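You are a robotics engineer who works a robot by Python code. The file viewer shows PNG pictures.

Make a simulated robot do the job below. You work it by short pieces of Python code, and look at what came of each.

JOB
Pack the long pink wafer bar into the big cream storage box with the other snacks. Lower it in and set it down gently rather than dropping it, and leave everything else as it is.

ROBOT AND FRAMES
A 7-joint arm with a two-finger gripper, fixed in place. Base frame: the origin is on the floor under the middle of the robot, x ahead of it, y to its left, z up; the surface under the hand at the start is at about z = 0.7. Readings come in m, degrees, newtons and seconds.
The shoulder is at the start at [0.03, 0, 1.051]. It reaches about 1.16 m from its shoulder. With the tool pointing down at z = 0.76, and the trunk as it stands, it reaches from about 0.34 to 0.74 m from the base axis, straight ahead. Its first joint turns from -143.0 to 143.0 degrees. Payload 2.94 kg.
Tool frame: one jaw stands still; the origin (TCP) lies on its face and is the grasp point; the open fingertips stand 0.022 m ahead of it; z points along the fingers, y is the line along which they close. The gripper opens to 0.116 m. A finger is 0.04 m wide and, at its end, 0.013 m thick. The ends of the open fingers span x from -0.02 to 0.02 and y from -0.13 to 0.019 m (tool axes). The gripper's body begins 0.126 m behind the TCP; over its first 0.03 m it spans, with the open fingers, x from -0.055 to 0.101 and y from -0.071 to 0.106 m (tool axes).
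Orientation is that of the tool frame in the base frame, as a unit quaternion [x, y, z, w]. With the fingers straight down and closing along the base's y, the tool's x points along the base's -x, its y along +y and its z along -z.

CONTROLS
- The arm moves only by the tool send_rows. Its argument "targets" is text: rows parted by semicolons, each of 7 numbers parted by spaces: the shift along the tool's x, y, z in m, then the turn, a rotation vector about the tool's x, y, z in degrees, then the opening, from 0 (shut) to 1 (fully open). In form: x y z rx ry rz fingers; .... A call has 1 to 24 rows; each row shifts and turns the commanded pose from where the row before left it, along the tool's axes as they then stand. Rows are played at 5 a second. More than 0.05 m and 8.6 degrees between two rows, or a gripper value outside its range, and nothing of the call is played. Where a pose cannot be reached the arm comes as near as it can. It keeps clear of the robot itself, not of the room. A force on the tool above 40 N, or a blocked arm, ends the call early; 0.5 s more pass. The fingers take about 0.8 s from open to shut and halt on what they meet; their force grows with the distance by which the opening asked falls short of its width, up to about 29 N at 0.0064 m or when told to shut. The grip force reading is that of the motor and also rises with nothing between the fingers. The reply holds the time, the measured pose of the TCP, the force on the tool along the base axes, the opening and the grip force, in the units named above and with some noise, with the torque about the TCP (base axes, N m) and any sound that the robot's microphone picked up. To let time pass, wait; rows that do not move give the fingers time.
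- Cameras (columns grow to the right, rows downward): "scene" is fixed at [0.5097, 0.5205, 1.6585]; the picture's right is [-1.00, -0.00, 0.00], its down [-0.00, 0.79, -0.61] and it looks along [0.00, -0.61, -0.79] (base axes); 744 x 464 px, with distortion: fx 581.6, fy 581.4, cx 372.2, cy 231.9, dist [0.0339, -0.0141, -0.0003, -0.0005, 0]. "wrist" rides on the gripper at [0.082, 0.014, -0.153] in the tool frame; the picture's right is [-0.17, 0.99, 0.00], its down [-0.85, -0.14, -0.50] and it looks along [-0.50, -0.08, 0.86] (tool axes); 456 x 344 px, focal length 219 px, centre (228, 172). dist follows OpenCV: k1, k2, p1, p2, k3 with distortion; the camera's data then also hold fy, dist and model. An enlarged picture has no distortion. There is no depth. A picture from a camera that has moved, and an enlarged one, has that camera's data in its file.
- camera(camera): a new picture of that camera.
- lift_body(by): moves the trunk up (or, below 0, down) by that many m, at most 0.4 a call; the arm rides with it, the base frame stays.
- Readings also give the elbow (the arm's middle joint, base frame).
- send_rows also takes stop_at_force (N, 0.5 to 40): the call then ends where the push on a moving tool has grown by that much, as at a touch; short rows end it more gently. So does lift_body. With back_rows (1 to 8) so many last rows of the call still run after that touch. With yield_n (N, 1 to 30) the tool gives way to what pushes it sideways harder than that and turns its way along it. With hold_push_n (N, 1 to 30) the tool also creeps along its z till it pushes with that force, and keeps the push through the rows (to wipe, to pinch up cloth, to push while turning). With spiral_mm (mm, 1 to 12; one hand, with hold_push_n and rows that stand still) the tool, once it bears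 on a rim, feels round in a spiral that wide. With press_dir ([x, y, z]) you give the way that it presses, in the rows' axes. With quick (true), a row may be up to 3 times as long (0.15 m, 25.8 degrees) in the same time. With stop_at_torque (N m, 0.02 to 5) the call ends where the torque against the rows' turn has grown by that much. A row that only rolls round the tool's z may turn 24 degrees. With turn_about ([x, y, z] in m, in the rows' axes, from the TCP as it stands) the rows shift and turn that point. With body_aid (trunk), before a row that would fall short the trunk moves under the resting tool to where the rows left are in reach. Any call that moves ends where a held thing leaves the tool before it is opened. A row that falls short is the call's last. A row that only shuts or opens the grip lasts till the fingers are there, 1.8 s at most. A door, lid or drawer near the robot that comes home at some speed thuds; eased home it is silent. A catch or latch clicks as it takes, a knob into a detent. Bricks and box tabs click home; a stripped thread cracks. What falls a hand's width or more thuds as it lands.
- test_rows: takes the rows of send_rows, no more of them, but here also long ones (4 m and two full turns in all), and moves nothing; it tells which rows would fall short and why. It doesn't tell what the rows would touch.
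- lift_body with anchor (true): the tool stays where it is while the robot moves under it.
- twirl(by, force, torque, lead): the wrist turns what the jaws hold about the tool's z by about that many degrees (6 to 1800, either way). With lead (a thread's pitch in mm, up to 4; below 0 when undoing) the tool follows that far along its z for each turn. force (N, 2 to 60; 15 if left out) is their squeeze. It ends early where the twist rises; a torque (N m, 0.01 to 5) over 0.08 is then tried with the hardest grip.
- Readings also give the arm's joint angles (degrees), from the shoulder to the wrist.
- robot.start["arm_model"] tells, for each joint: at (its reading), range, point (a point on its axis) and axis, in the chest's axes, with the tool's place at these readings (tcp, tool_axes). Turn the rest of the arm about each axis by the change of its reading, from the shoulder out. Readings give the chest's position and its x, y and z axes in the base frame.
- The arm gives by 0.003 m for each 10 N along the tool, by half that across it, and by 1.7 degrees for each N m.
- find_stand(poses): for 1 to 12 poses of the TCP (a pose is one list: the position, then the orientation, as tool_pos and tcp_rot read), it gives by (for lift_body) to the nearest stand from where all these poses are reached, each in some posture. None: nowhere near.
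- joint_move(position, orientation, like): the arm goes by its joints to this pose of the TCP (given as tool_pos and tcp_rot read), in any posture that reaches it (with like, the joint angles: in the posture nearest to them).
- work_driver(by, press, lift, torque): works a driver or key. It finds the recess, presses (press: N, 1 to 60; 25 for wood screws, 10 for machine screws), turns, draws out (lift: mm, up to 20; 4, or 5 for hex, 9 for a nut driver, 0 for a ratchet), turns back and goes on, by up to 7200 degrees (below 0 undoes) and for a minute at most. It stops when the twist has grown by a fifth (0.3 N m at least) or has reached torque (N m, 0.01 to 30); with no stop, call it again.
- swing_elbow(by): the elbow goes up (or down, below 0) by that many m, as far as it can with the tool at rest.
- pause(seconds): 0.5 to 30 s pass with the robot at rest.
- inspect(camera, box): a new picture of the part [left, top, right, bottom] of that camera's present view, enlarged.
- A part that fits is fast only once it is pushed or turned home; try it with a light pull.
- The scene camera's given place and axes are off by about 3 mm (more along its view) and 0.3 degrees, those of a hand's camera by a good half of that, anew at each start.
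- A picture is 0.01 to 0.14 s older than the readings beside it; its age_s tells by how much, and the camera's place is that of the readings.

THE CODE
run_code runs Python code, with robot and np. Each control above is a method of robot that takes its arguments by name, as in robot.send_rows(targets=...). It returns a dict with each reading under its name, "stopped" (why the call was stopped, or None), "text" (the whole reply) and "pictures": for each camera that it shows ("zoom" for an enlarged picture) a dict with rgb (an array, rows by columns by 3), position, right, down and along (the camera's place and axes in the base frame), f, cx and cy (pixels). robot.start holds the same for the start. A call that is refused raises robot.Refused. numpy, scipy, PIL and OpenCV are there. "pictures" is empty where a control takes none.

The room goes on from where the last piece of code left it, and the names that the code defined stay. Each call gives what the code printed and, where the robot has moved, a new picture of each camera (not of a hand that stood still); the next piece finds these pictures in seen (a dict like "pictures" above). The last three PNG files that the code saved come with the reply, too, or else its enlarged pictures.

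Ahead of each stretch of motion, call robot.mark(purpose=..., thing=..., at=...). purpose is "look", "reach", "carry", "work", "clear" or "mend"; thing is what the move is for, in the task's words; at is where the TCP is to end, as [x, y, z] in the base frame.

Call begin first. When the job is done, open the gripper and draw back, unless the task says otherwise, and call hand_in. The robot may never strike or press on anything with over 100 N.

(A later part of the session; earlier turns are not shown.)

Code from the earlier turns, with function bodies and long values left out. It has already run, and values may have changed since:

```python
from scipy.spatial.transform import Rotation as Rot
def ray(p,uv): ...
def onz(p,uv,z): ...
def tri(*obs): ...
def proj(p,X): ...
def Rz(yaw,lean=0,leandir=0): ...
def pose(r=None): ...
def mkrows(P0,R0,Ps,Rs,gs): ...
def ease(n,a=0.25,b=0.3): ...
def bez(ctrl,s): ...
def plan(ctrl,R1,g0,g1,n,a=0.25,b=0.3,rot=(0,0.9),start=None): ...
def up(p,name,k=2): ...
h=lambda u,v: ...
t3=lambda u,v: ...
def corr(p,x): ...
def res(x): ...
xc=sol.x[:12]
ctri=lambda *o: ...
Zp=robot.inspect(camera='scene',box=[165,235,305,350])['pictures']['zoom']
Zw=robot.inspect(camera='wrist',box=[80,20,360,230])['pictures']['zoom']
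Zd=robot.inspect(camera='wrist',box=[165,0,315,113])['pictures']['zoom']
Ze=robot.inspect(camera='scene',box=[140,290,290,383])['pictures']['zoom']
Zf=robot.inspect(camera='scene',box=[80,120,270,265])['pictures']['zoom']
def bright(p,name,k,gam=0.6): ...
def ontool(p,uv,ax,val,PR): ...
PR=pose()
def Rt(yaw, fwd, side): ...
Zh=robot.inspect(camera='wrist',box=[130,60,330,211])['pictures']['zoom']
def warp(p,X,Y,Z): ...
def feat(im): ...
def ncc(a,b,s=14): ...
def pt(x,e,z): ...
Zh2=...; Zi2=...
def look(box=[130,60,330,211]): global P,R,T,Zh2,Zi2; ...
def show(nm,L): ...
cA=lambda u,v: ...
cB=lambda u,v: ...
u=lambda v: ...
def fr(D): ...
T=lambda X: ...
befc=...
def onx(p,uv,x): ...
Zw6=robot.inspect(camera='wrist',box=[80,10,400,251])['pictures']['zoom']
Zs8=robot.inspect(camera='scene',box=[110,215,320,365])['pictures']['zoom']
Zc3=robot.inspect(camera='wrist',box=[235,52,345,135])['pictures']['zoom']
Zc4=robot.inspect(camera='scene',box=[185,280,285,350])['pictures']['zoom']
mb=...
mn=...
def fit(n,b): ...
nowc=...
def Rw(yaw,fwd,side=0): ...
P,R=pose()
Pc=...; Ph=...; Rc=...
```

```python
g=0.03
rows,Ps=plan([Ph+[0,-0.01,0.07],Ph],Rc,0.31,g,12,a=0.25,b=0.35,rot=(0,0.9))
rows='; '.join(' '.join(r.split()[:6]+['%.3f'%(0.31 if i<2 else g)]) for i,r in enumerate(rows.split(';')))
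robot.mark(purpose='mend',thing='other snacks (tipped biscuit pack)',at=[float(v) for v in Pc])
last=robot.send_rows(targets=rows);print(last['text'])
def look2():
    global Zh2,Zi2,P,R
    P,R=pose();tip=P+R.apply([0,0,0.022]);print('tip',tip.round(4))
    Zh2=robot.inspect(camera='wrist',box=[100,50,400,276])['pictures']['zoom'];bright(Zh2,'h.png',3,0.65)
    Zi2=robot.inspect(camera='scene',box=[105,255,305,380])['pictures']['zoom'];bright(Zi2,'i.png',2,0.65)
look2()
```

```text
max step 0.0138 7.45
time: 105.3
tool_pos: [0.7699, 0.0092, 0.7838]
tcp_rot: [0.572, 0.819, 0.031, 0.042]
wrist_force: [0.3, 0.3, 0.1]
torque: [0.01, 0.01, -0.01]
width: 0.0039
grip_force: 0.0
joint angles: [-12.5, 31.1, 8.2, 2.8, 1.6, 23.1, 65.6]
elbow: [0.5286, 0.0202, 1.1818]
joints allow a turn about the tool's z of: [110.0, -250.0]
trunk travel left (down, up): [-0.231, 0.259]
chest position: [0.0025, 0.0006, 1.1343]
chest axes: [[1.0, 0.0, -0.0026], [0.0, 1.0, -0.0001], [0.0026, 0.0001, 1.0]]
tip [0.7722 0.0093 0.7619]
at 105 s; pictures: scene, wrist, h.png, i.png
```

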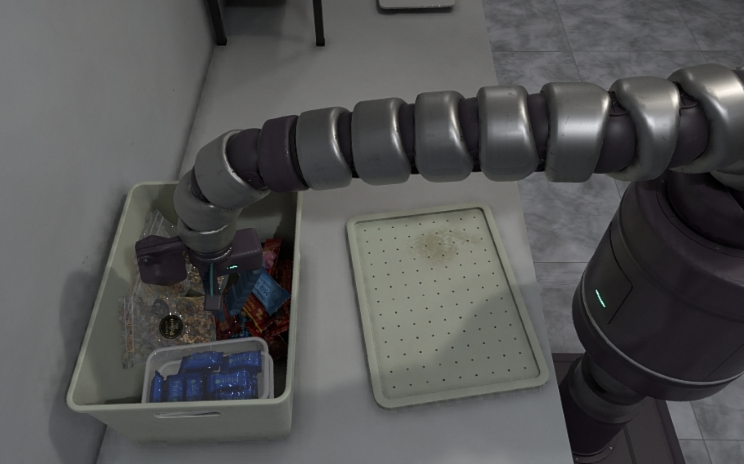

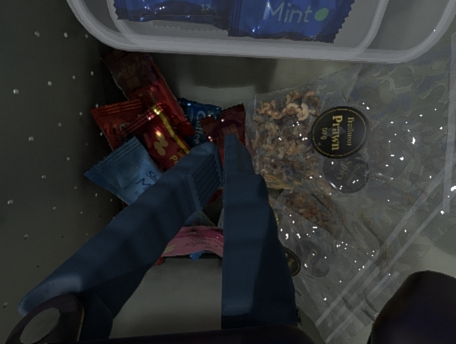

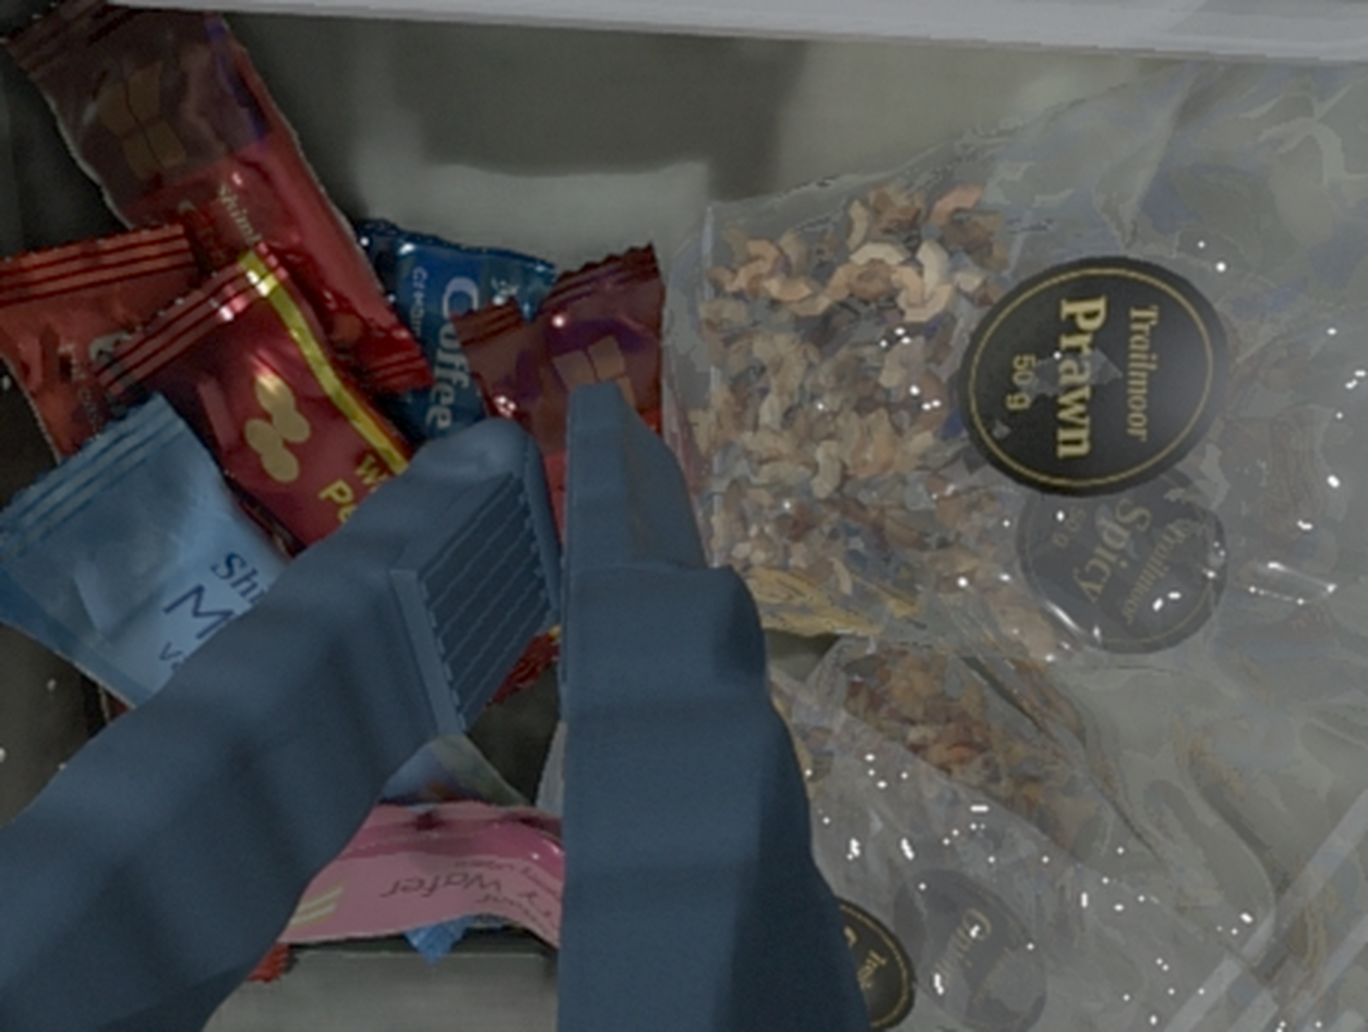

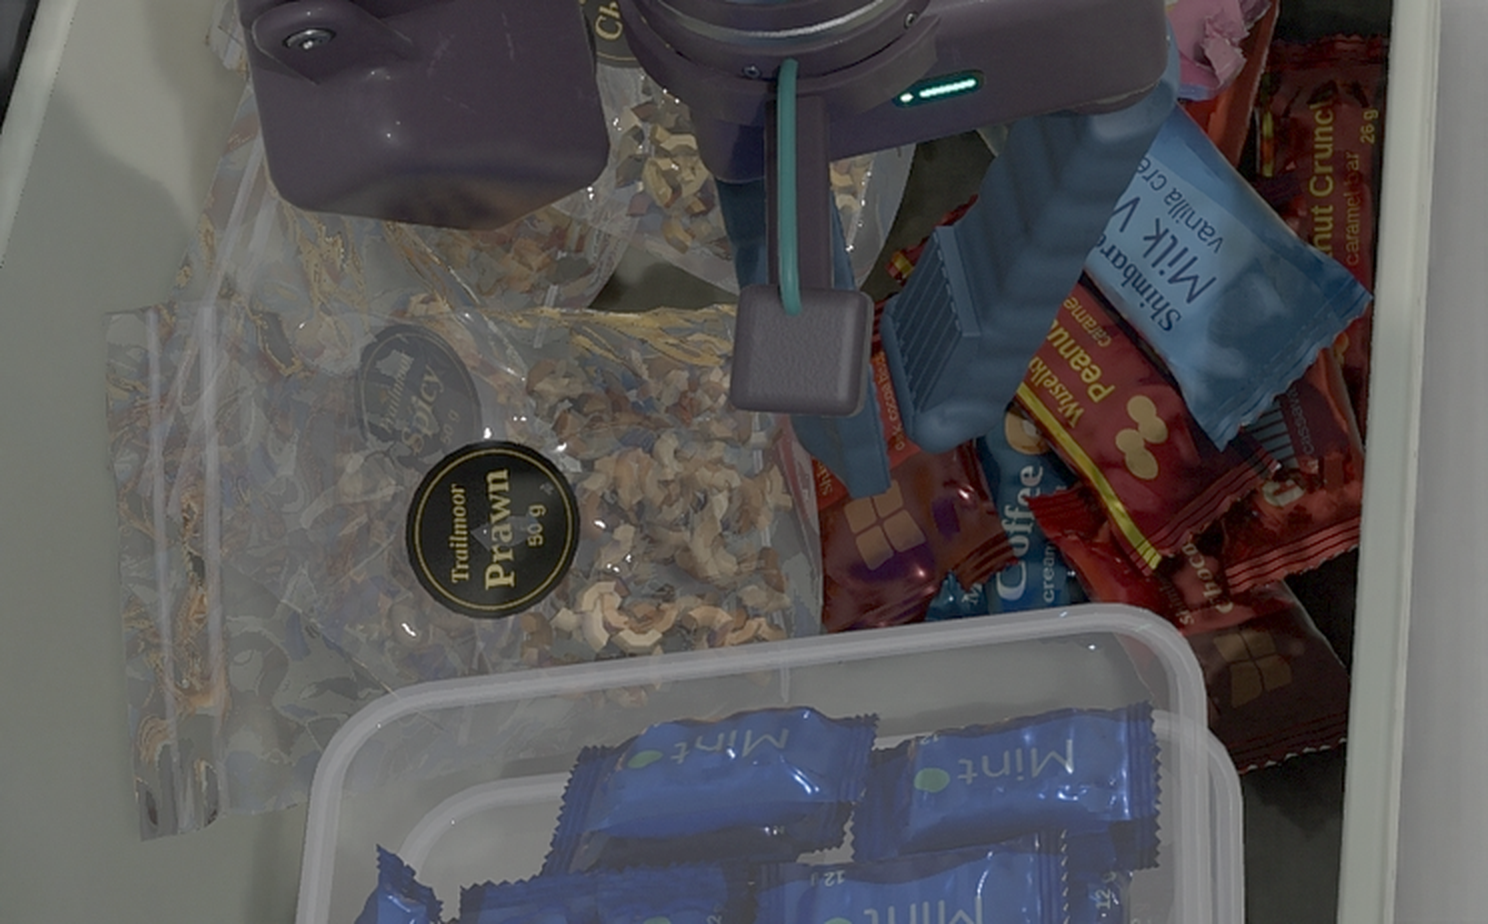

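```python
P,R=pose();zc=R.apply([0,0,1])
def tips(L,R,g):
    P0,R0=pose();Ps=[np.array(t)-R.apply([0,0,0.022]) for t in L]
    return mkrows(P0,R0,Ps,[R]*len(Ps),g if np.ndim(g) else [g]*len(Ps)),Ps
a=np.array([0.7722,0.0093,0.7619]);b=np.array([0.778,0.004,0.7135]);c=np.array([0.757,0.034,0.7175])
L=[a+(b-a)*s for s in ease(7,0.25,0.5)]+[b+(c-b)*s for s in ease(9,0.3,0.3)]
rows,Ps=tips(L,R,g)
t=robot.test_rows(targets=rows)['text'];print(t)
if t.startswith('every'):
    robot.mark(purpose='mend',thing='other snacks (tipped biscuit pack)',at=[float(v) for v in Ps[-1]])
    last=robot.send_rows(targets=rows,stop_at_force=8);print(last['text']);look2()
```

```text
every row is in reach
time: 109.7
tool_pos: [0.7538, 0.0344, 0.7376]
tcp_rot: [0.572, 0.819, 0.032, 0.043]
wrist_force: [0.8, 0.3, 1.0]
torque: [0.02, -0.02, -0.02]
width: 0.0036
grip_force: 0.1
joint angles: [-5.8, 31.2, 2.1, 5.2, 0.4, 19.7, 71.2]
elbow: [0.5243, 0.0258, 1.1645]
joints allow a turn about the tool's z of: [110.0, -250.0]
trunk travel left (down, up): [-0.231, 0.259]
chest position: [0.0027, 0.0006, 1.136]
chest axes: [[1.0, 0.0, -0.0026], [0.0, 1.0, -0.0001], [0.0026, 0.0001, 1.0]]
tip [0.7562 0.0345 0.7157]
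at 110 s; pictures: scene, wrist, h.png, i.png
```

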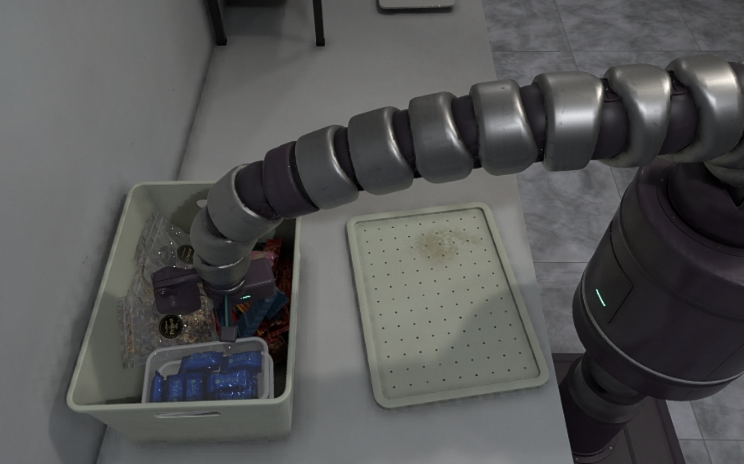

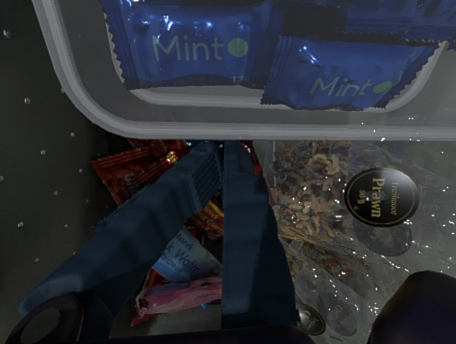

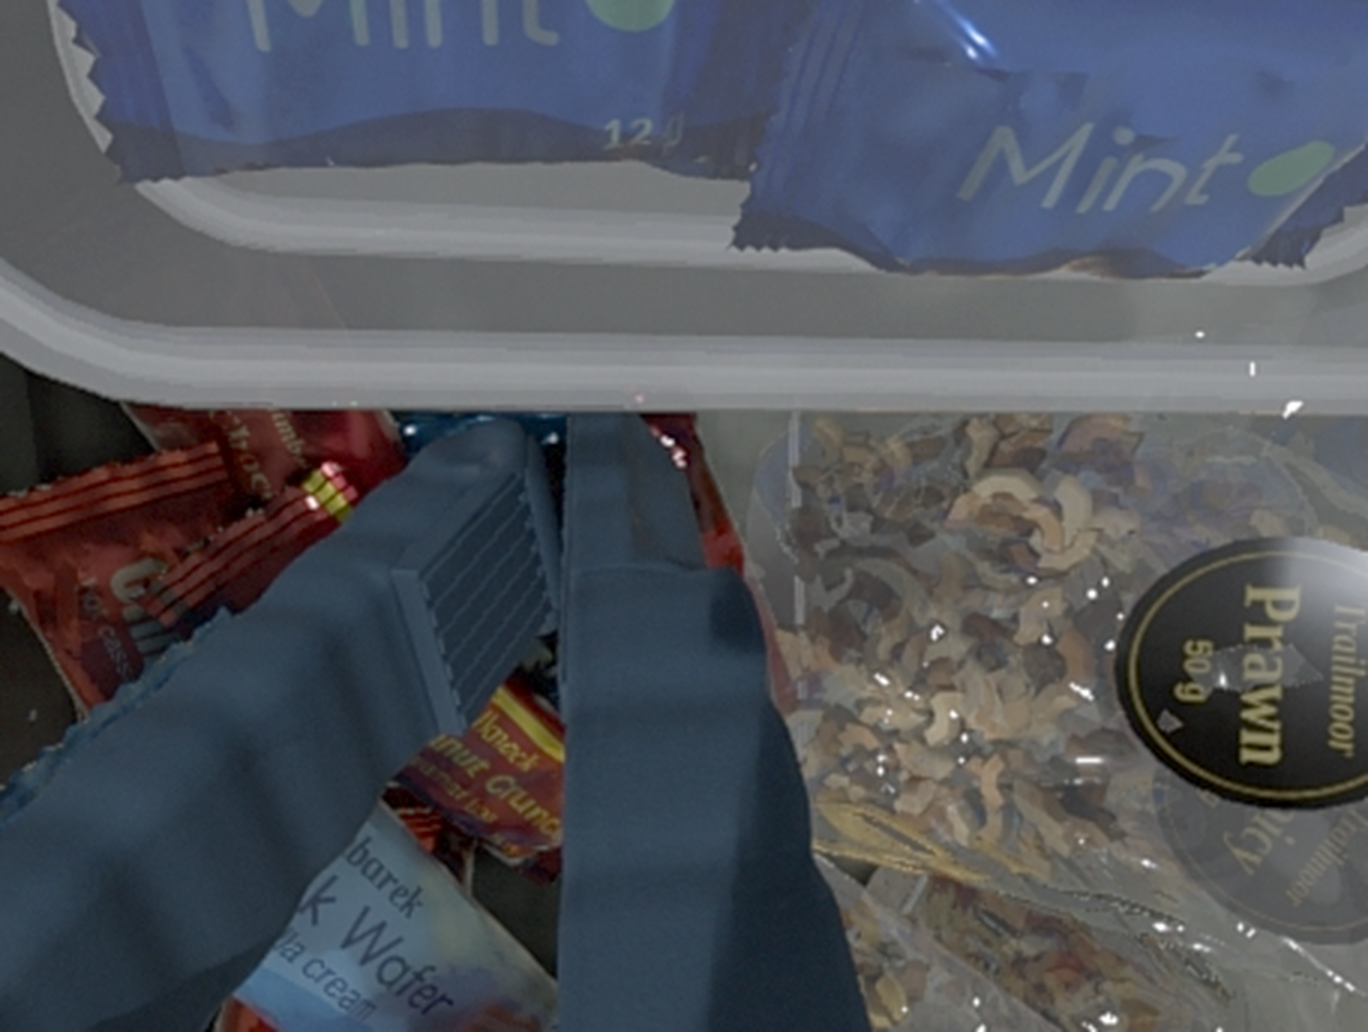

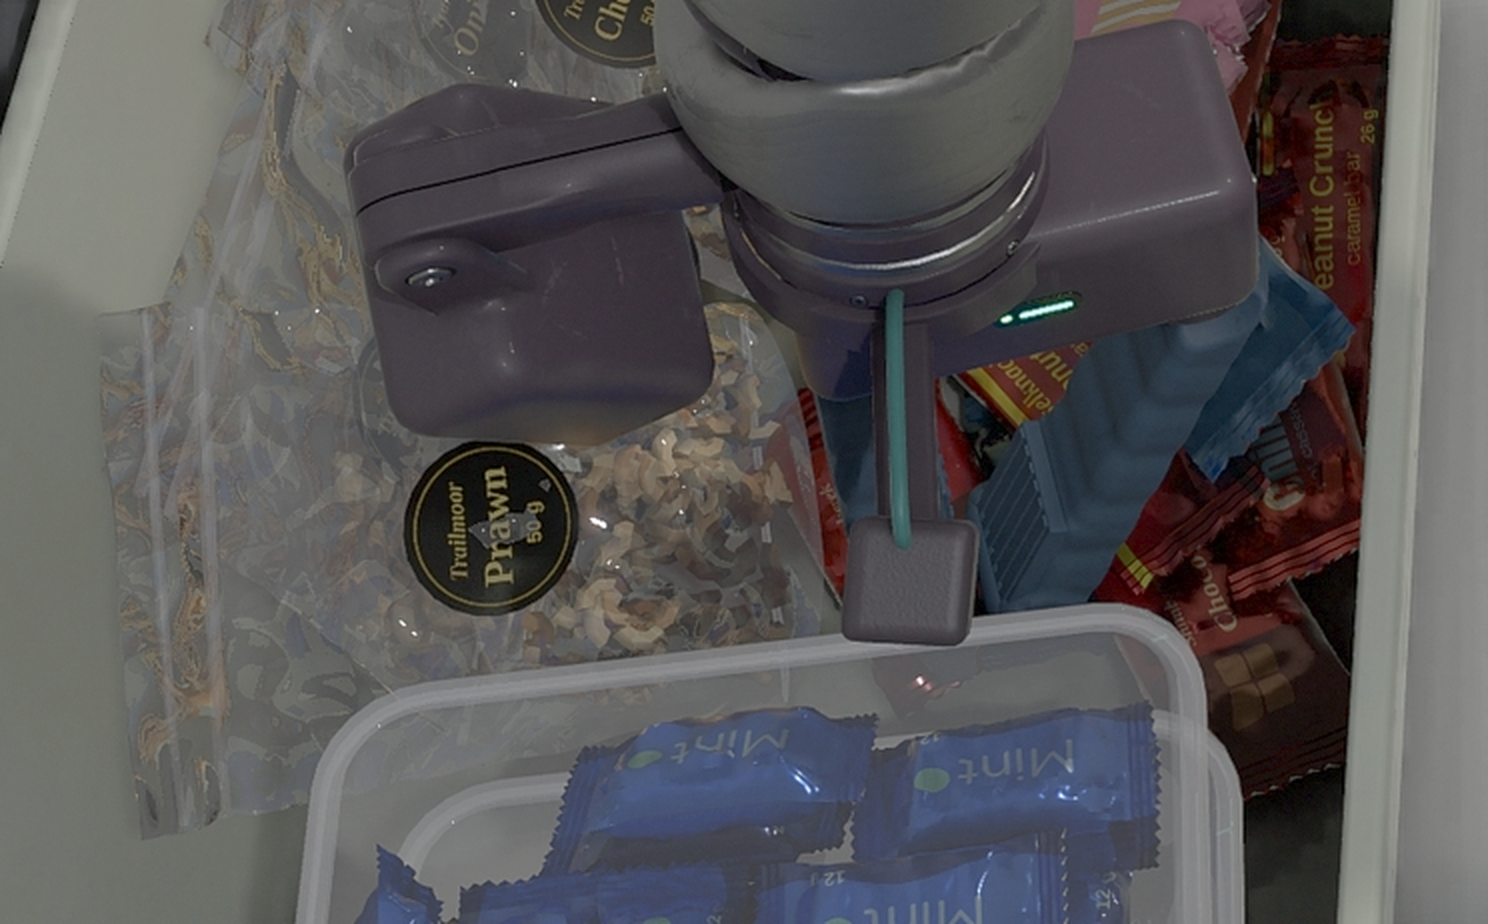

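```python
P,R=pose()
Pd=np.array([0.772,0.0,0.80])
rows,Ps=plan([P+[0.003,0,0.045],Pd],R,g,g,8,a=0.4,b=0.3,rot=(0,1))
robot.mark(purpose='mend',thing='other snacks (tipped biscuit pack)',at=[float(v) for v in Pd])
last=robot.send_rows(targets=rows);print(last['text']);look2()
Zc5=robot.inspect(camera='wrist',box=[170,55,300,153])['pictures']['zoom'];bright(Zc5,'a.png',3,0.6)
Zc6=robot.inspect(camera='scene',box=[180,290,290,360])['pictures']['zoom'];bright(Zc6,'b.png',2,0.6)
```

```text
max step 0.0149 0.0
time: 112.1
tool_pos: [0.7731, -0.0004, 0.8006]
tcp_rot: [0.572, 0.819, 0.032, 0.042]
wrist_force: [-0.2, -0.2, -0.2]
torque: [0.0, 0.01, 0.02]
width: 0.0036
grip_force: 0.0
joint angles: [-3.7, 30.3, 2.6, 3.5, 0.6, 23.0, 68.1]
elbow: [0.5276, 0.0065, 1.1974]
joints allow a turn about the tool's z of: [110.0, -250.0]
trunk travel left (down, up): [-0.231, 0.259]
chest position: [0.0027, 0.0004, 1.1359]
chest axes: [[1.0, 0.0, -0.0027], [0.0, 1.0, 0.0], [0.0027, 0.0, 1.0]]
tip [ 7.754e-01 -3.000e-04  7.787e-01]
at 112 s; pictures: scene, wrist, i.png, a.png, b.png
```

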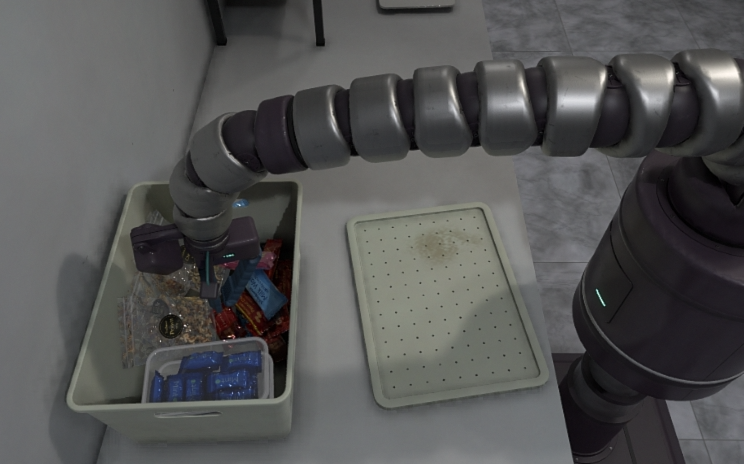

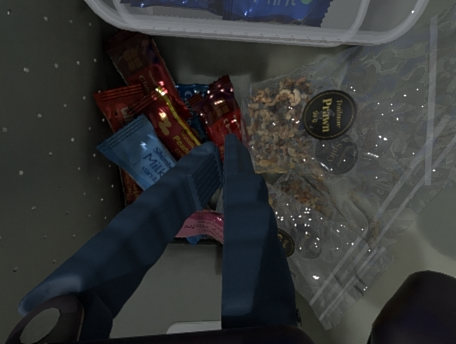

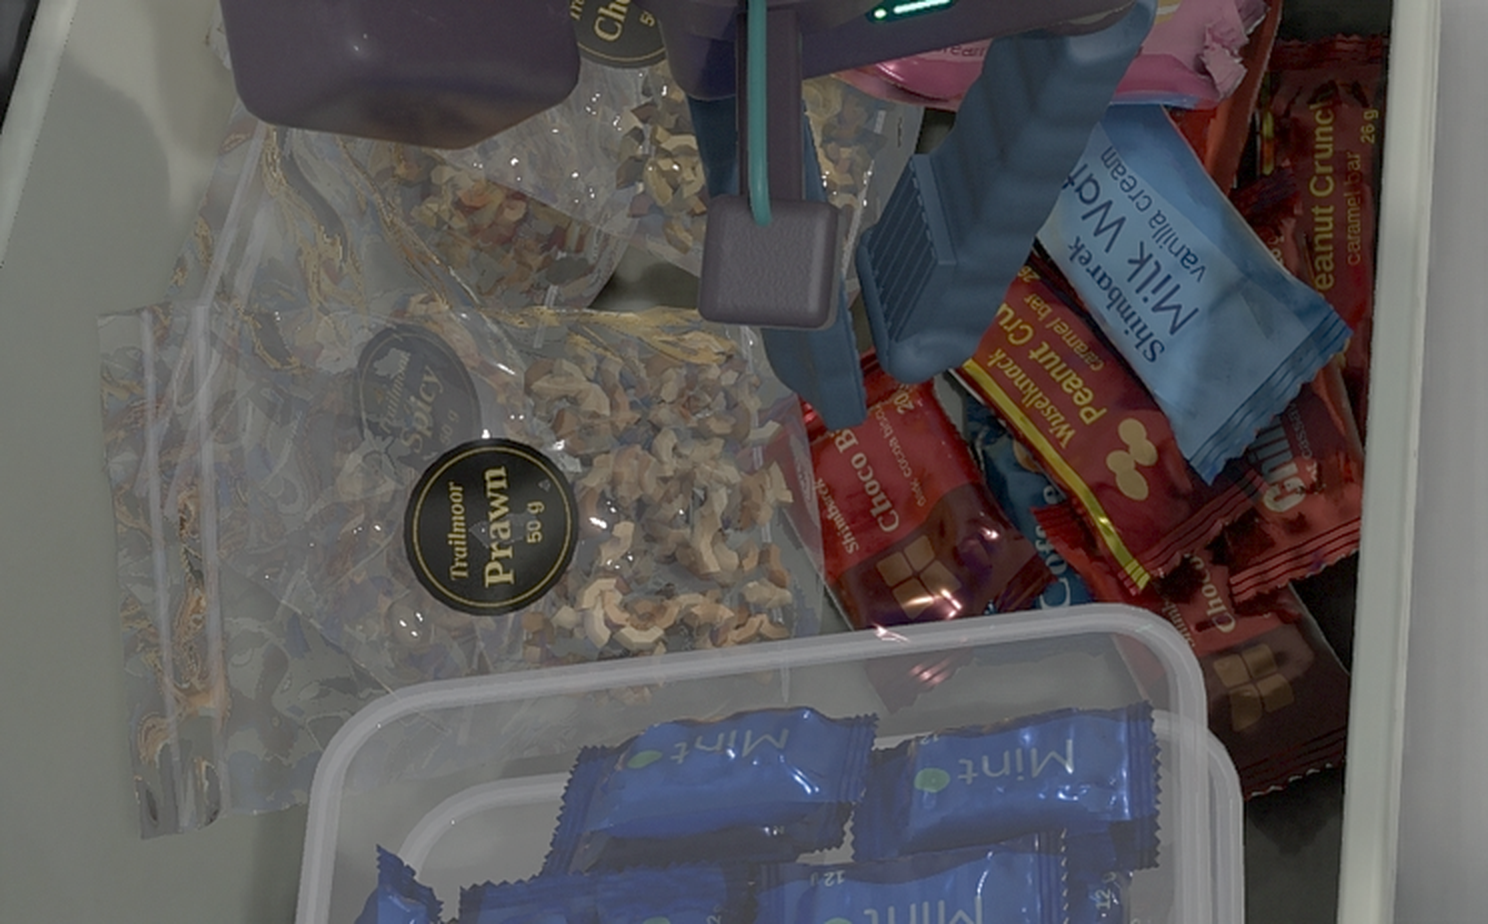

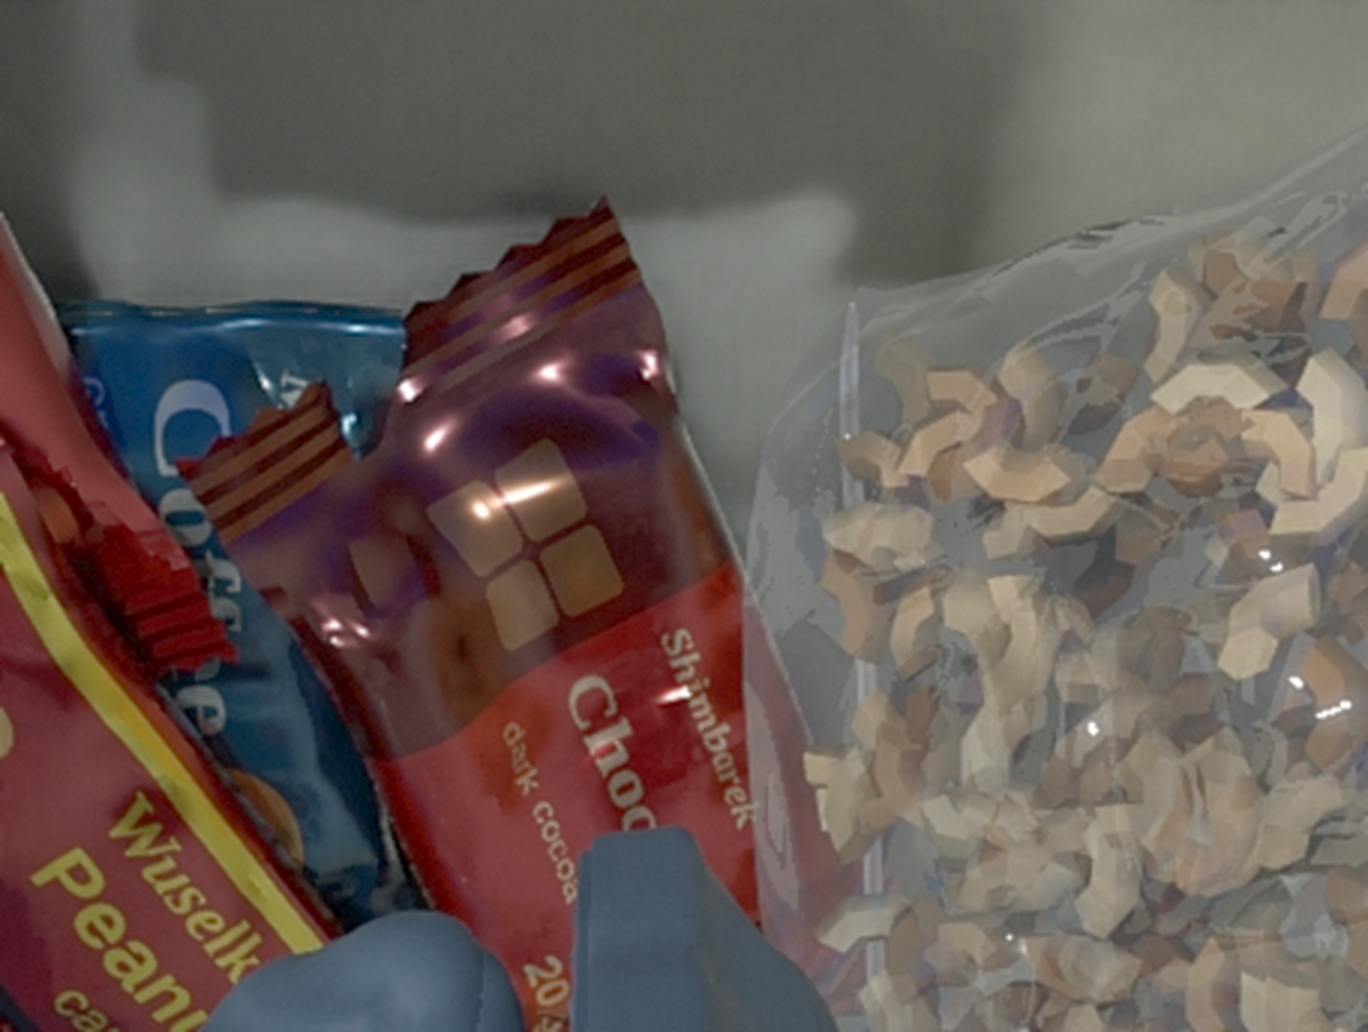

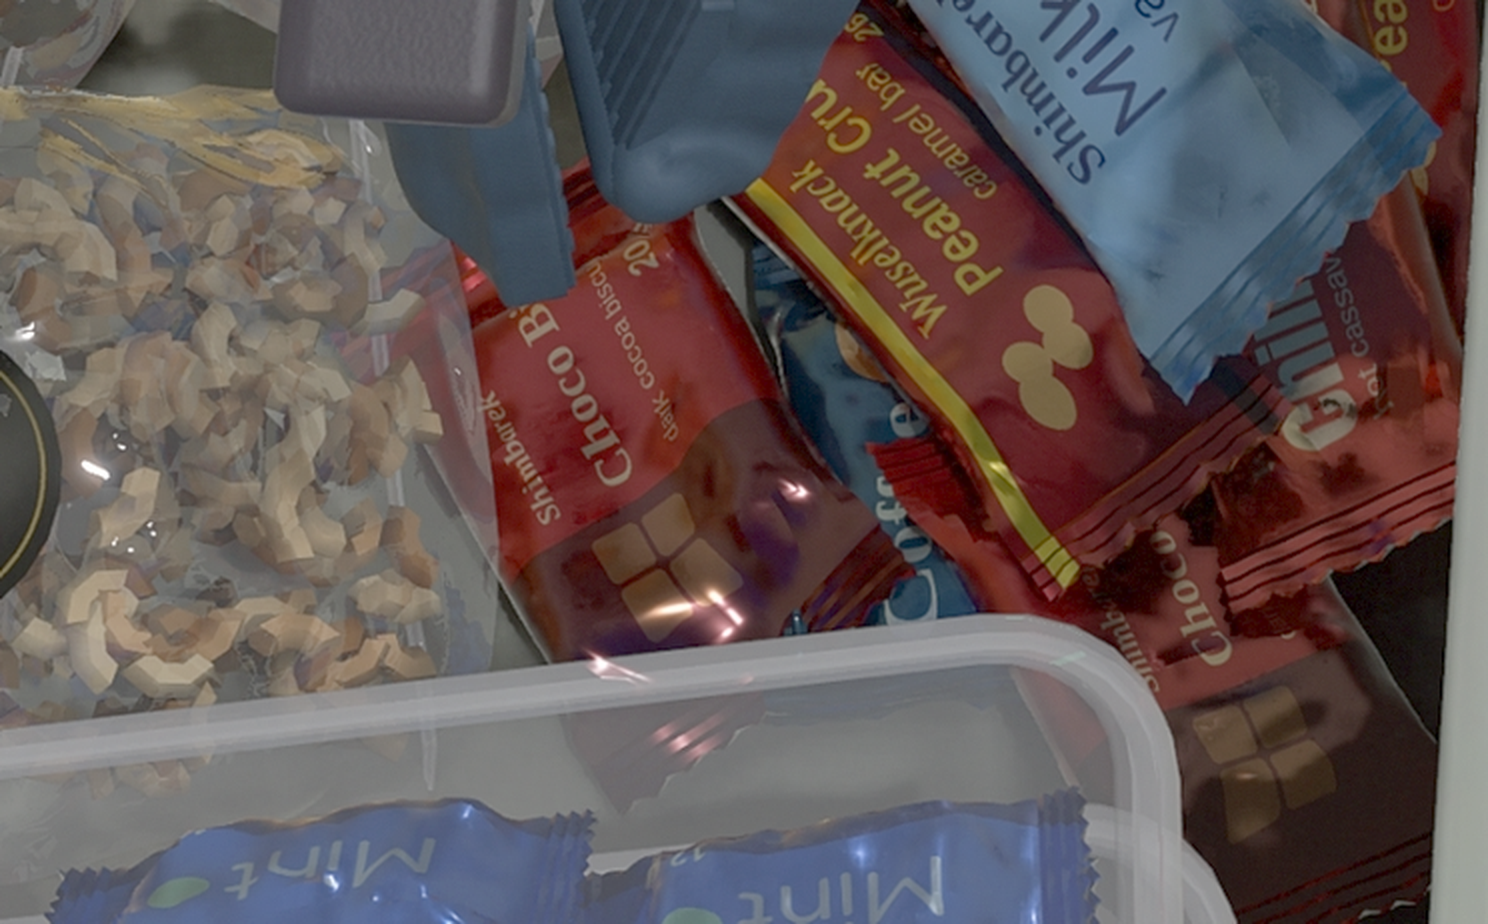

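```python
nowc=dict(logo=[(Zc5,t3(527,547)),(Zc6,h(665,565))],g20=[(Zc5,t3(545,985)),(Zc6,h(641,254))],C=[(Zc5,t3(593,697)),(Zc6,h(609,470))],S=[(Zc5,t3(676,641)),(Zc6,h(548,515))],d=[(Zc5,t3(514,738)),(Zc6,h(672,432))],k=[(Zc5,t3(742,818)),(Zc6,h(486,401))],
 c1=[(Zc5,t3(176,464)),(Zc6,h(915,570))],c2=[(Zc5,t3(605,195)),(Zc6,h(622,818))],
 bandL=[(Zc5,t3(370,760)),(Zc6,h(778,403))],bandR=[(Zc5,t3(738,560)),(Zc6,h(503,582))])
fit(nowc,{k:befc[k] for k in nowc})
for nm,obs in dict(seam=[(Zc5,t3(852,303)),(Zc6,h(431,788))],nut1=[(Zc5,t3(855,922)),(Zc6,h(395,312))],nut2=[(Zc5,t3(822,768)),(Zc6,h(430,425))],coffeeC=[(Zc5,t3(190,415)),(Zc6,h(912,610))],choco2=[(Zc5,t3(238,657)),(Zc6,h(866,446))],pW=[(Zc5,t3(135,815)),(Zc6,h(930,318))]).items():print(nm,ctri(*obs))
Zc5c=corr(Zc5,xc);Zc6c=corr(Zc6,xc)
print('coffee end',[onz(Zc5c,t3(*uv),z).round(4) for uv,z in [((70,305),0.712),((402,315),0.712),((385,860),0.712)]])
print('choco +x',[onz(Zc5c,t3(*uv),0.713).round(4) for uv in [(665,340),(685,430),(740,555),(805,730)]])
for z in (0.71,0.72,0.73,0.74):print('seam edge',z,[onz(Zc5c,t3(*uv),z).round(3) for uv in [(770,430),(745,600),(757,920)]],[onz(Zc6c,h(*uv),z).round(3) for uv in [(497,560),(487,430),(455,255)]])
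```

```text
logo (array([0.7686, 0.024 , 0.7136]), [0.0007, 0.0007]) (array([0.7675, 0.0077, 0.7447]), [0.0017, 0.0006, 0.0013])
g20 (array([ 0.7794, -0.025 ,  0.7131]), [0.0004, 0.0004]) (array([ 0.7677, -0.0338,  0.7366]), [0.0001, 0.0001])
C (array([0.7783, 0.0096, 0.7141]), [0.0005, 0.0005]) (array([ 0.7728, -0.0081,  0.7451]), [0.0014, 0.0004, 0.0016])
S (array([0.7855, 0.0173, 0.7154]), [0.0008, 0.0008]) (array([ 0.7815, -0.0044,  0.7477]), [0.0013, 0.0002, 0.0011])
d (array([0.7707, 0.0036, 0.7137]), [0.0006, 0.0006]) (array([ 0.7631, -0.0094,  0.7399]), [0.0013, 0.0004, 0.0014])
k (array([ 0.7974, -0.0015,  0.7134]), [0.0005, 0.0005]) (array([ 0.7882, -0.0219,  0.7469]), [0.0015, 0.0001, 0.0015])
c1 (array([0.7328, 0.0277, 0.7193]), [0.0006, 0.0006]) (array([0.7404, 0.0239, 0.726 ]), [0.0008, 0.0004, 0.0004])
c2 (array([0.7712, 0.0574, 0.7049]), [0.0009, 0.0009]) (array([0.7833, 0.0379, 0.7494]), [0.0013, 0.0003, 0.0011])
bandL (array([ 7.56e-01, -5.00e-04,  7.15e-01]), [0.0002, 0.0002]) (array([ 0.758 , -0.0105,  0.7293]), [0.0017, 0.0007, 0.001])
bandR (array([0.7907, 0.0261, 0.7129]), [0.0008, 0.0008]) (array([0.7902, 0.0065, 0.7552]), [0.0005, 0.0005])
[-13.4  36.2  16.7] 42.0 0.0131 [ 0.0018  0.0151 -0.0285]
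seam (array([0.7987, 0.0516, 0.7022]), [0.001, 0.001])
nut1 (array([ 0.8058, -0.0029,  0.7359]), [0.0011, 0.0011])
nut2 (array([0.8006, 0.0101, 0.7278]), [0.0011, 0.0011])
coffeeC (array([0.7335, 0.0315, 0.715 ]), [0.0007, 0.0007])
choco2 (array([0.7409, 0.0109, 0.7235]), [0.0005, 0.0005])
pW (array([ 0.7326, -0.0039,  0.7323]), [0.0005, 0.0005])
coffee end [array([0.7216, 0.0397, 0.712 ]), array([0.7534, 0.0443, 0.712 ]), array([ 0.7595, -0.0126,  0.712 ])]
choco +x [array([0.7795, 0.0465, 0.713 ]), array([0.7832, 0.0384, 0.713 ]), array([0.7915, 0.0269, 0.713 ]), array([0.8027, 0.0095, 0.713 ])]
seam edge 0.71 [array([0.792, 0.039, 0.71 ]), array([0.794, 0.022, 0.71 ]), array([ 0.803, -0.014,  0.71 ])] [array([0.792, 0.021, 0.71 ]), array([0.797, 0.001, 0.71 ]), array([ 0.806, -0.027,  0.71 ])]
seam edge 0.72 [array([0.79 , 0.041, 0.72 ]), array([0.792, 0.024, 0.72 ]), array([ 0.801, -0.01 ,  0.72 ])] [array([0.789, 0.026, 0.72 ]), array([0.794, 0.006, 0.72 ]), array([ 0.803, -0.021,  0.72 ])]
seam edge 0.73 [array([0.788, 0.043, 0.73 ]), array([0.789, 0.027, 0.73 ]), array([ 0.798, -0.006,  0.73 ])] [array([0.786, 0.032, 0.73 ]), array([0.791, 0.012, 0.73 ]), array([ 0.8  , -0.015,  0.73 ])]
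seam edge 0.74 [array([0.786, 0.045, 0.74 ]), array([0.787, 0.029, 0.74 ]), array([ 0.796, -0.002,  0.74 ])] [array([0.783, 0.037, 0.74 ]), array([0.788, 0.017, 0.74 ]), array([ 0.797, -0.01 ,  0.74 ])]
at 112 s; pictures: none, as the robot has not moved
```

```python
P,R=pose();g=0.215
for fwd in (6,7,8,9):
    Rc=Rw(-57,fwd,-3);zc=Rc.apply([0,0,1])
    Pc=np.array([0.7845,0.0425,0.7045])-0.022*zc;Ph=Pc+[-0.002,0,0.022]
    rows,Ps=plan([Ph+[-0.004,0,0.045],Ph],Rc,g,g,8,a=0.3,b=0.4,rot=(0,0.8))
    t=robot.test_rows(targets=rows+'; 0 0 0.025 0 0 0 0.2')['text'];print(fwd,t)
    if t.startswith('every'):break
if t.startswith('every'):
    robot.mark(purpose='mend',thing='other snacks (tipped biscuit pack)',at=[float(v) for v in Pc])
    last=robot.send_rows(targets=rows)
    rows,Ps=plan([Pc],Rc,g,g,7,a=0,b=0.6,rot=(0,1))
    last=robot.send_rows(targets=rows,stop_at_force=5);print(last['text']);look2()
```

```text
max step 0.0145 3.24
6 would fall short: row 9 (row 9: joint 2 at its end (1 is at the shoulder); short by 0.014 m and 0.0 degrees; the last pose is in reach with the trunk moved by -0.05 m; with body_aid the robot looks for a place from which the rows are in reach)
max step 0.0145 3.25
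7 every row is in reach
max step 0.0049 0.03
time: 116.6
tool_pos: [0.7818, 0.0466, 0.7285]
tcp_rot: [0.475, 0.878, 0.006, 0.065]
wrist_force: [0.6, -0.5, 2.6]
torque: [-0.03, 0.05, -0.01]
width: 0.0248
grip_force: 0.0
joint angles: [-4.0, 36.8, -0.8, -4.0, -4.3, 26.2, 62.8]
elbow: [0.5274, 0.0418, 1.0953]
joints allow a turn about the tool's z of: [110.0, -230.0]
trunk travel left (down, up): [-0.23, 0.26]
chest position: [0.0025, 0.0007, 1.1362]
chest axes: [[1.0, 0.0, -0.0025], [0.0, 1.0, -0.0002], [0.0025, 0.0002, 1.0]]
stopped in row 7: the force on the tool changed by as much as was asked; the commanded pose now lies on the row's line, as far along as the tool got
tip [0.7844 0.0455 0.7067]
at 118 s; pictures: scene, wrist, h.png, i.png
```

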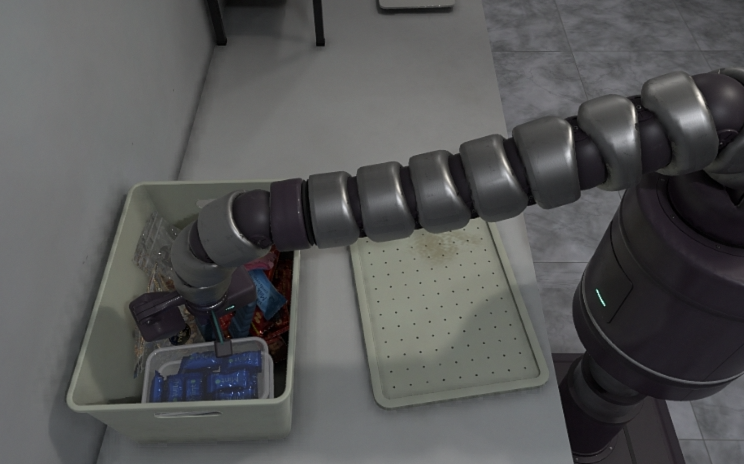

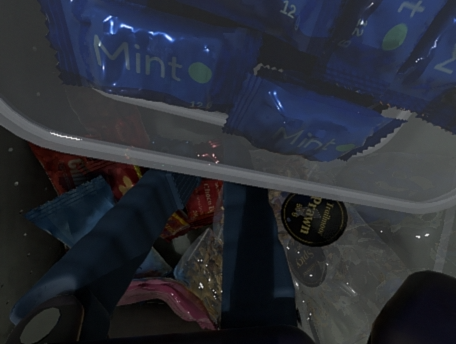

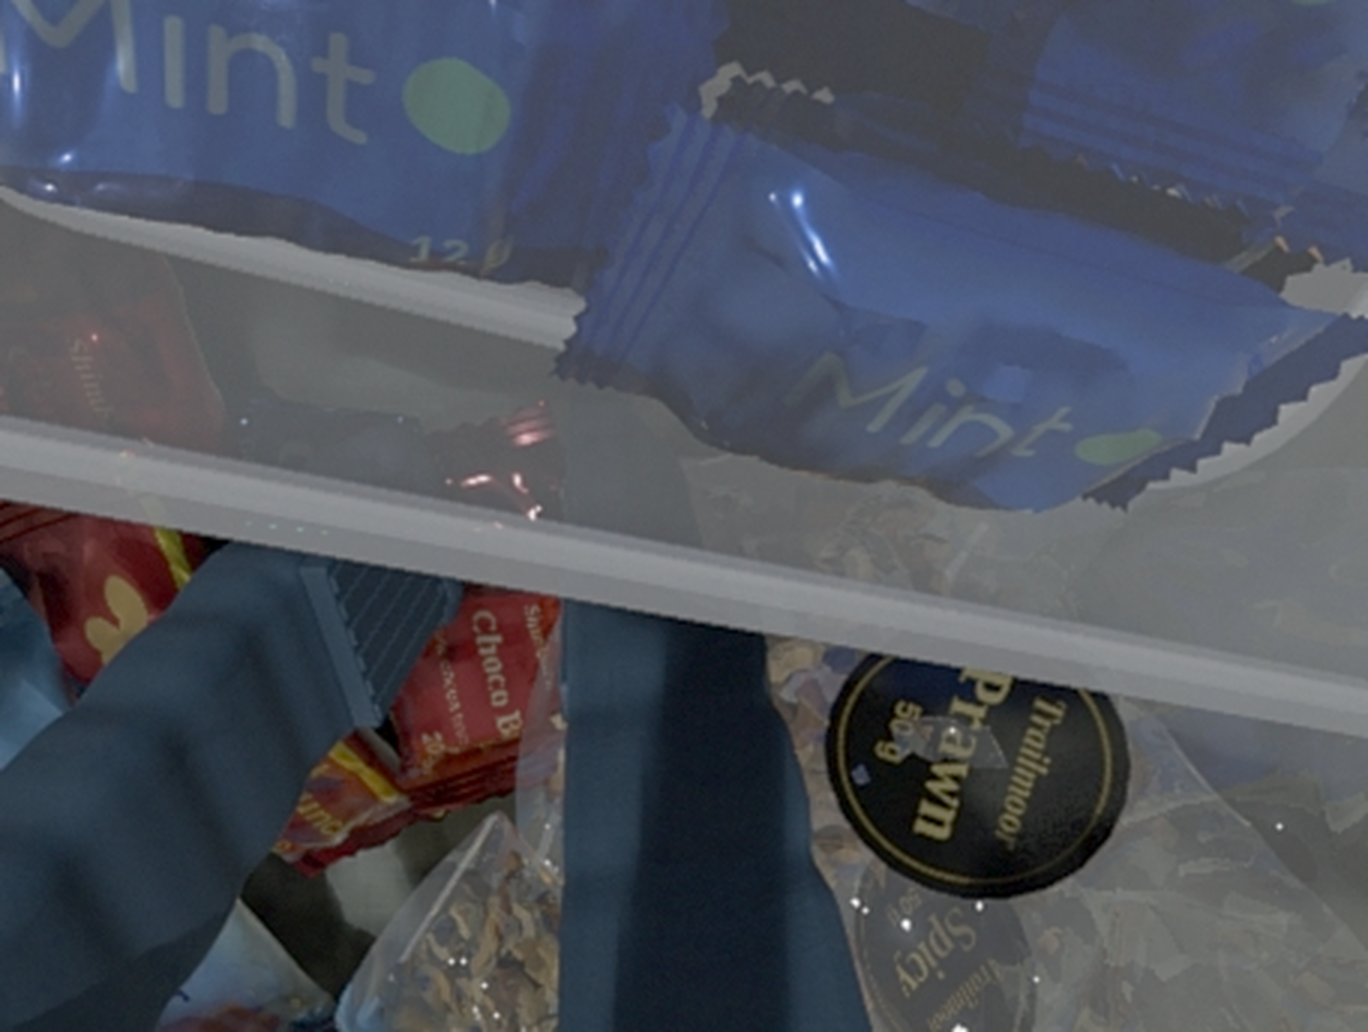

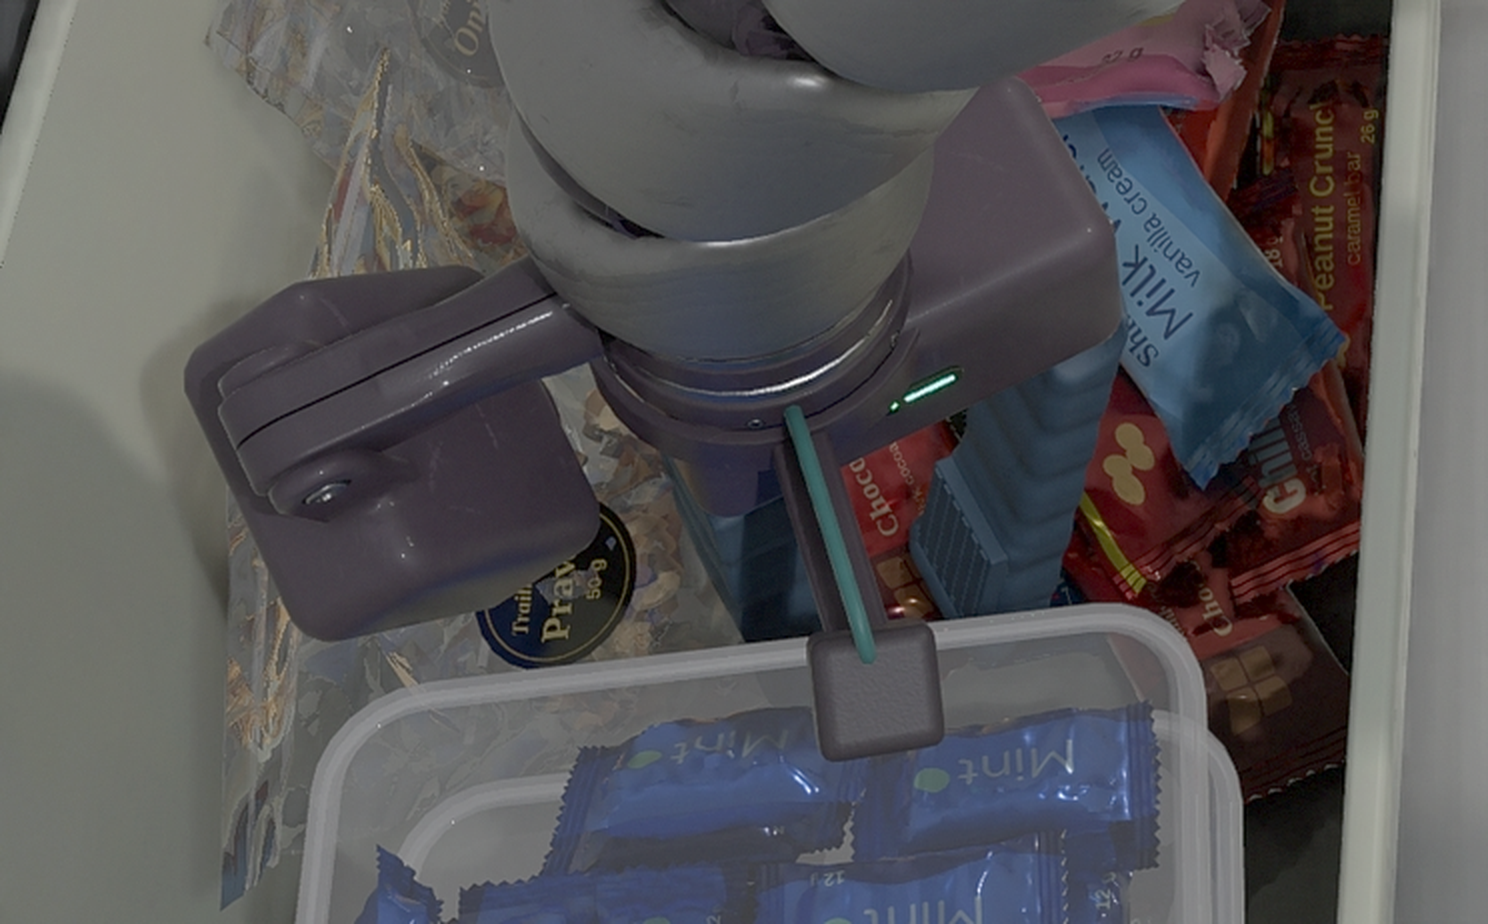

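```python
P,R=pose();tip=P+R.apply([0,0,0.022]);yv=R.apply([0,1,0]);yv[2]=0;yv/=np.linalg.norm(yv)
L=[tip-yv*d-[0,0,z] for d,z in [(0.002,0.0005),(0.004,0.001),(0.006,0.0012),(0.007,0.0012),(0.007,0.0012)]]
rows,Ps=tips(L,R,[0.215,0.16,0.11,0,0])
robot.mark(purpose='mend',thing='other snacks (tipped biscuit pack)',at=[float(v) for v in Ps[-1]])
last=robot.send_rows(targets=rows);print(last['text']);g=0
P,R=pose()
Pd=P+[-0.012,-0.004,0.018];Rc2=Rw(-70,7,2)
rows,Ps=plan([P+[-0.002,0,0.01],Pd],Rc2,g,g,7,a=0.4,b=0.3,rot=(0.3,1))
robot.mark(purpose='mend',thing='other snacks (tipped biscuit pack)',at=[float(v) for v in Pd])
last=robot.send_rows(targets=rows);print(last['text']);look2()
```

```text
time: 119.7
tool_pos: [0.7764, 0.0419, 0.7269]
tcp_rot: [0.473, 0.878, 0.005, 0.066]
wrist_force: [0.1, 1.1, 0.1]
torque: [0.0, -0.02, 0.04]
width: 0.0
grip_force: 14.9
joint angles: [-3.7, 34.8, -0.8, -0.5, -4.3, 23.6, 63.0]
elbow: [0.5279, 0.0394, 1.1172]
joints allow a turn about the tool's z of: [110.0, -240.0]
trunk travel left (down, up): [-0.23, 0.26]
chest position: [0.0027, 0.0007, 1.1362]
chest axes: [[1.0, 0.0, -0.0026], [0.0, 1.0, -0.0003], [0.0026, 0.0003, 1.0]]
max step 0.0049 4.61
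time: 121.8
tool_pos: [0.763, 0.0361, 0.7458]
tcp_rot: [0.574, 0.817, 0.051, 0.037]
wrist_force: [0.4, 0.0, 0.8]
torque: [-0.01, 0.02, 0.02]
width: 0.0
grip_force: 22.6
joint angles: [-3.5, 31.4, 1.1, 4.5, 2.6, 20.3, 70.4]
elbow: [0.5271, 0.0191, 1.1677]
joints allow a turn about the tool's z of: [110.0, -250.0]
trunk travel left (down, up): [-0.23, 0.26]
chest position: [0.0027, 0.0005, 1.1362]
chest axes: [[1.0, 0.0, -0.0026], [0.0, 1.0, -0.0001], [0.0026, 0.0001, 1.0]]
tip [0.7656 0.037  0.724 ]
at 123 s; pictures: scene, wrist, h.png, i.png
```

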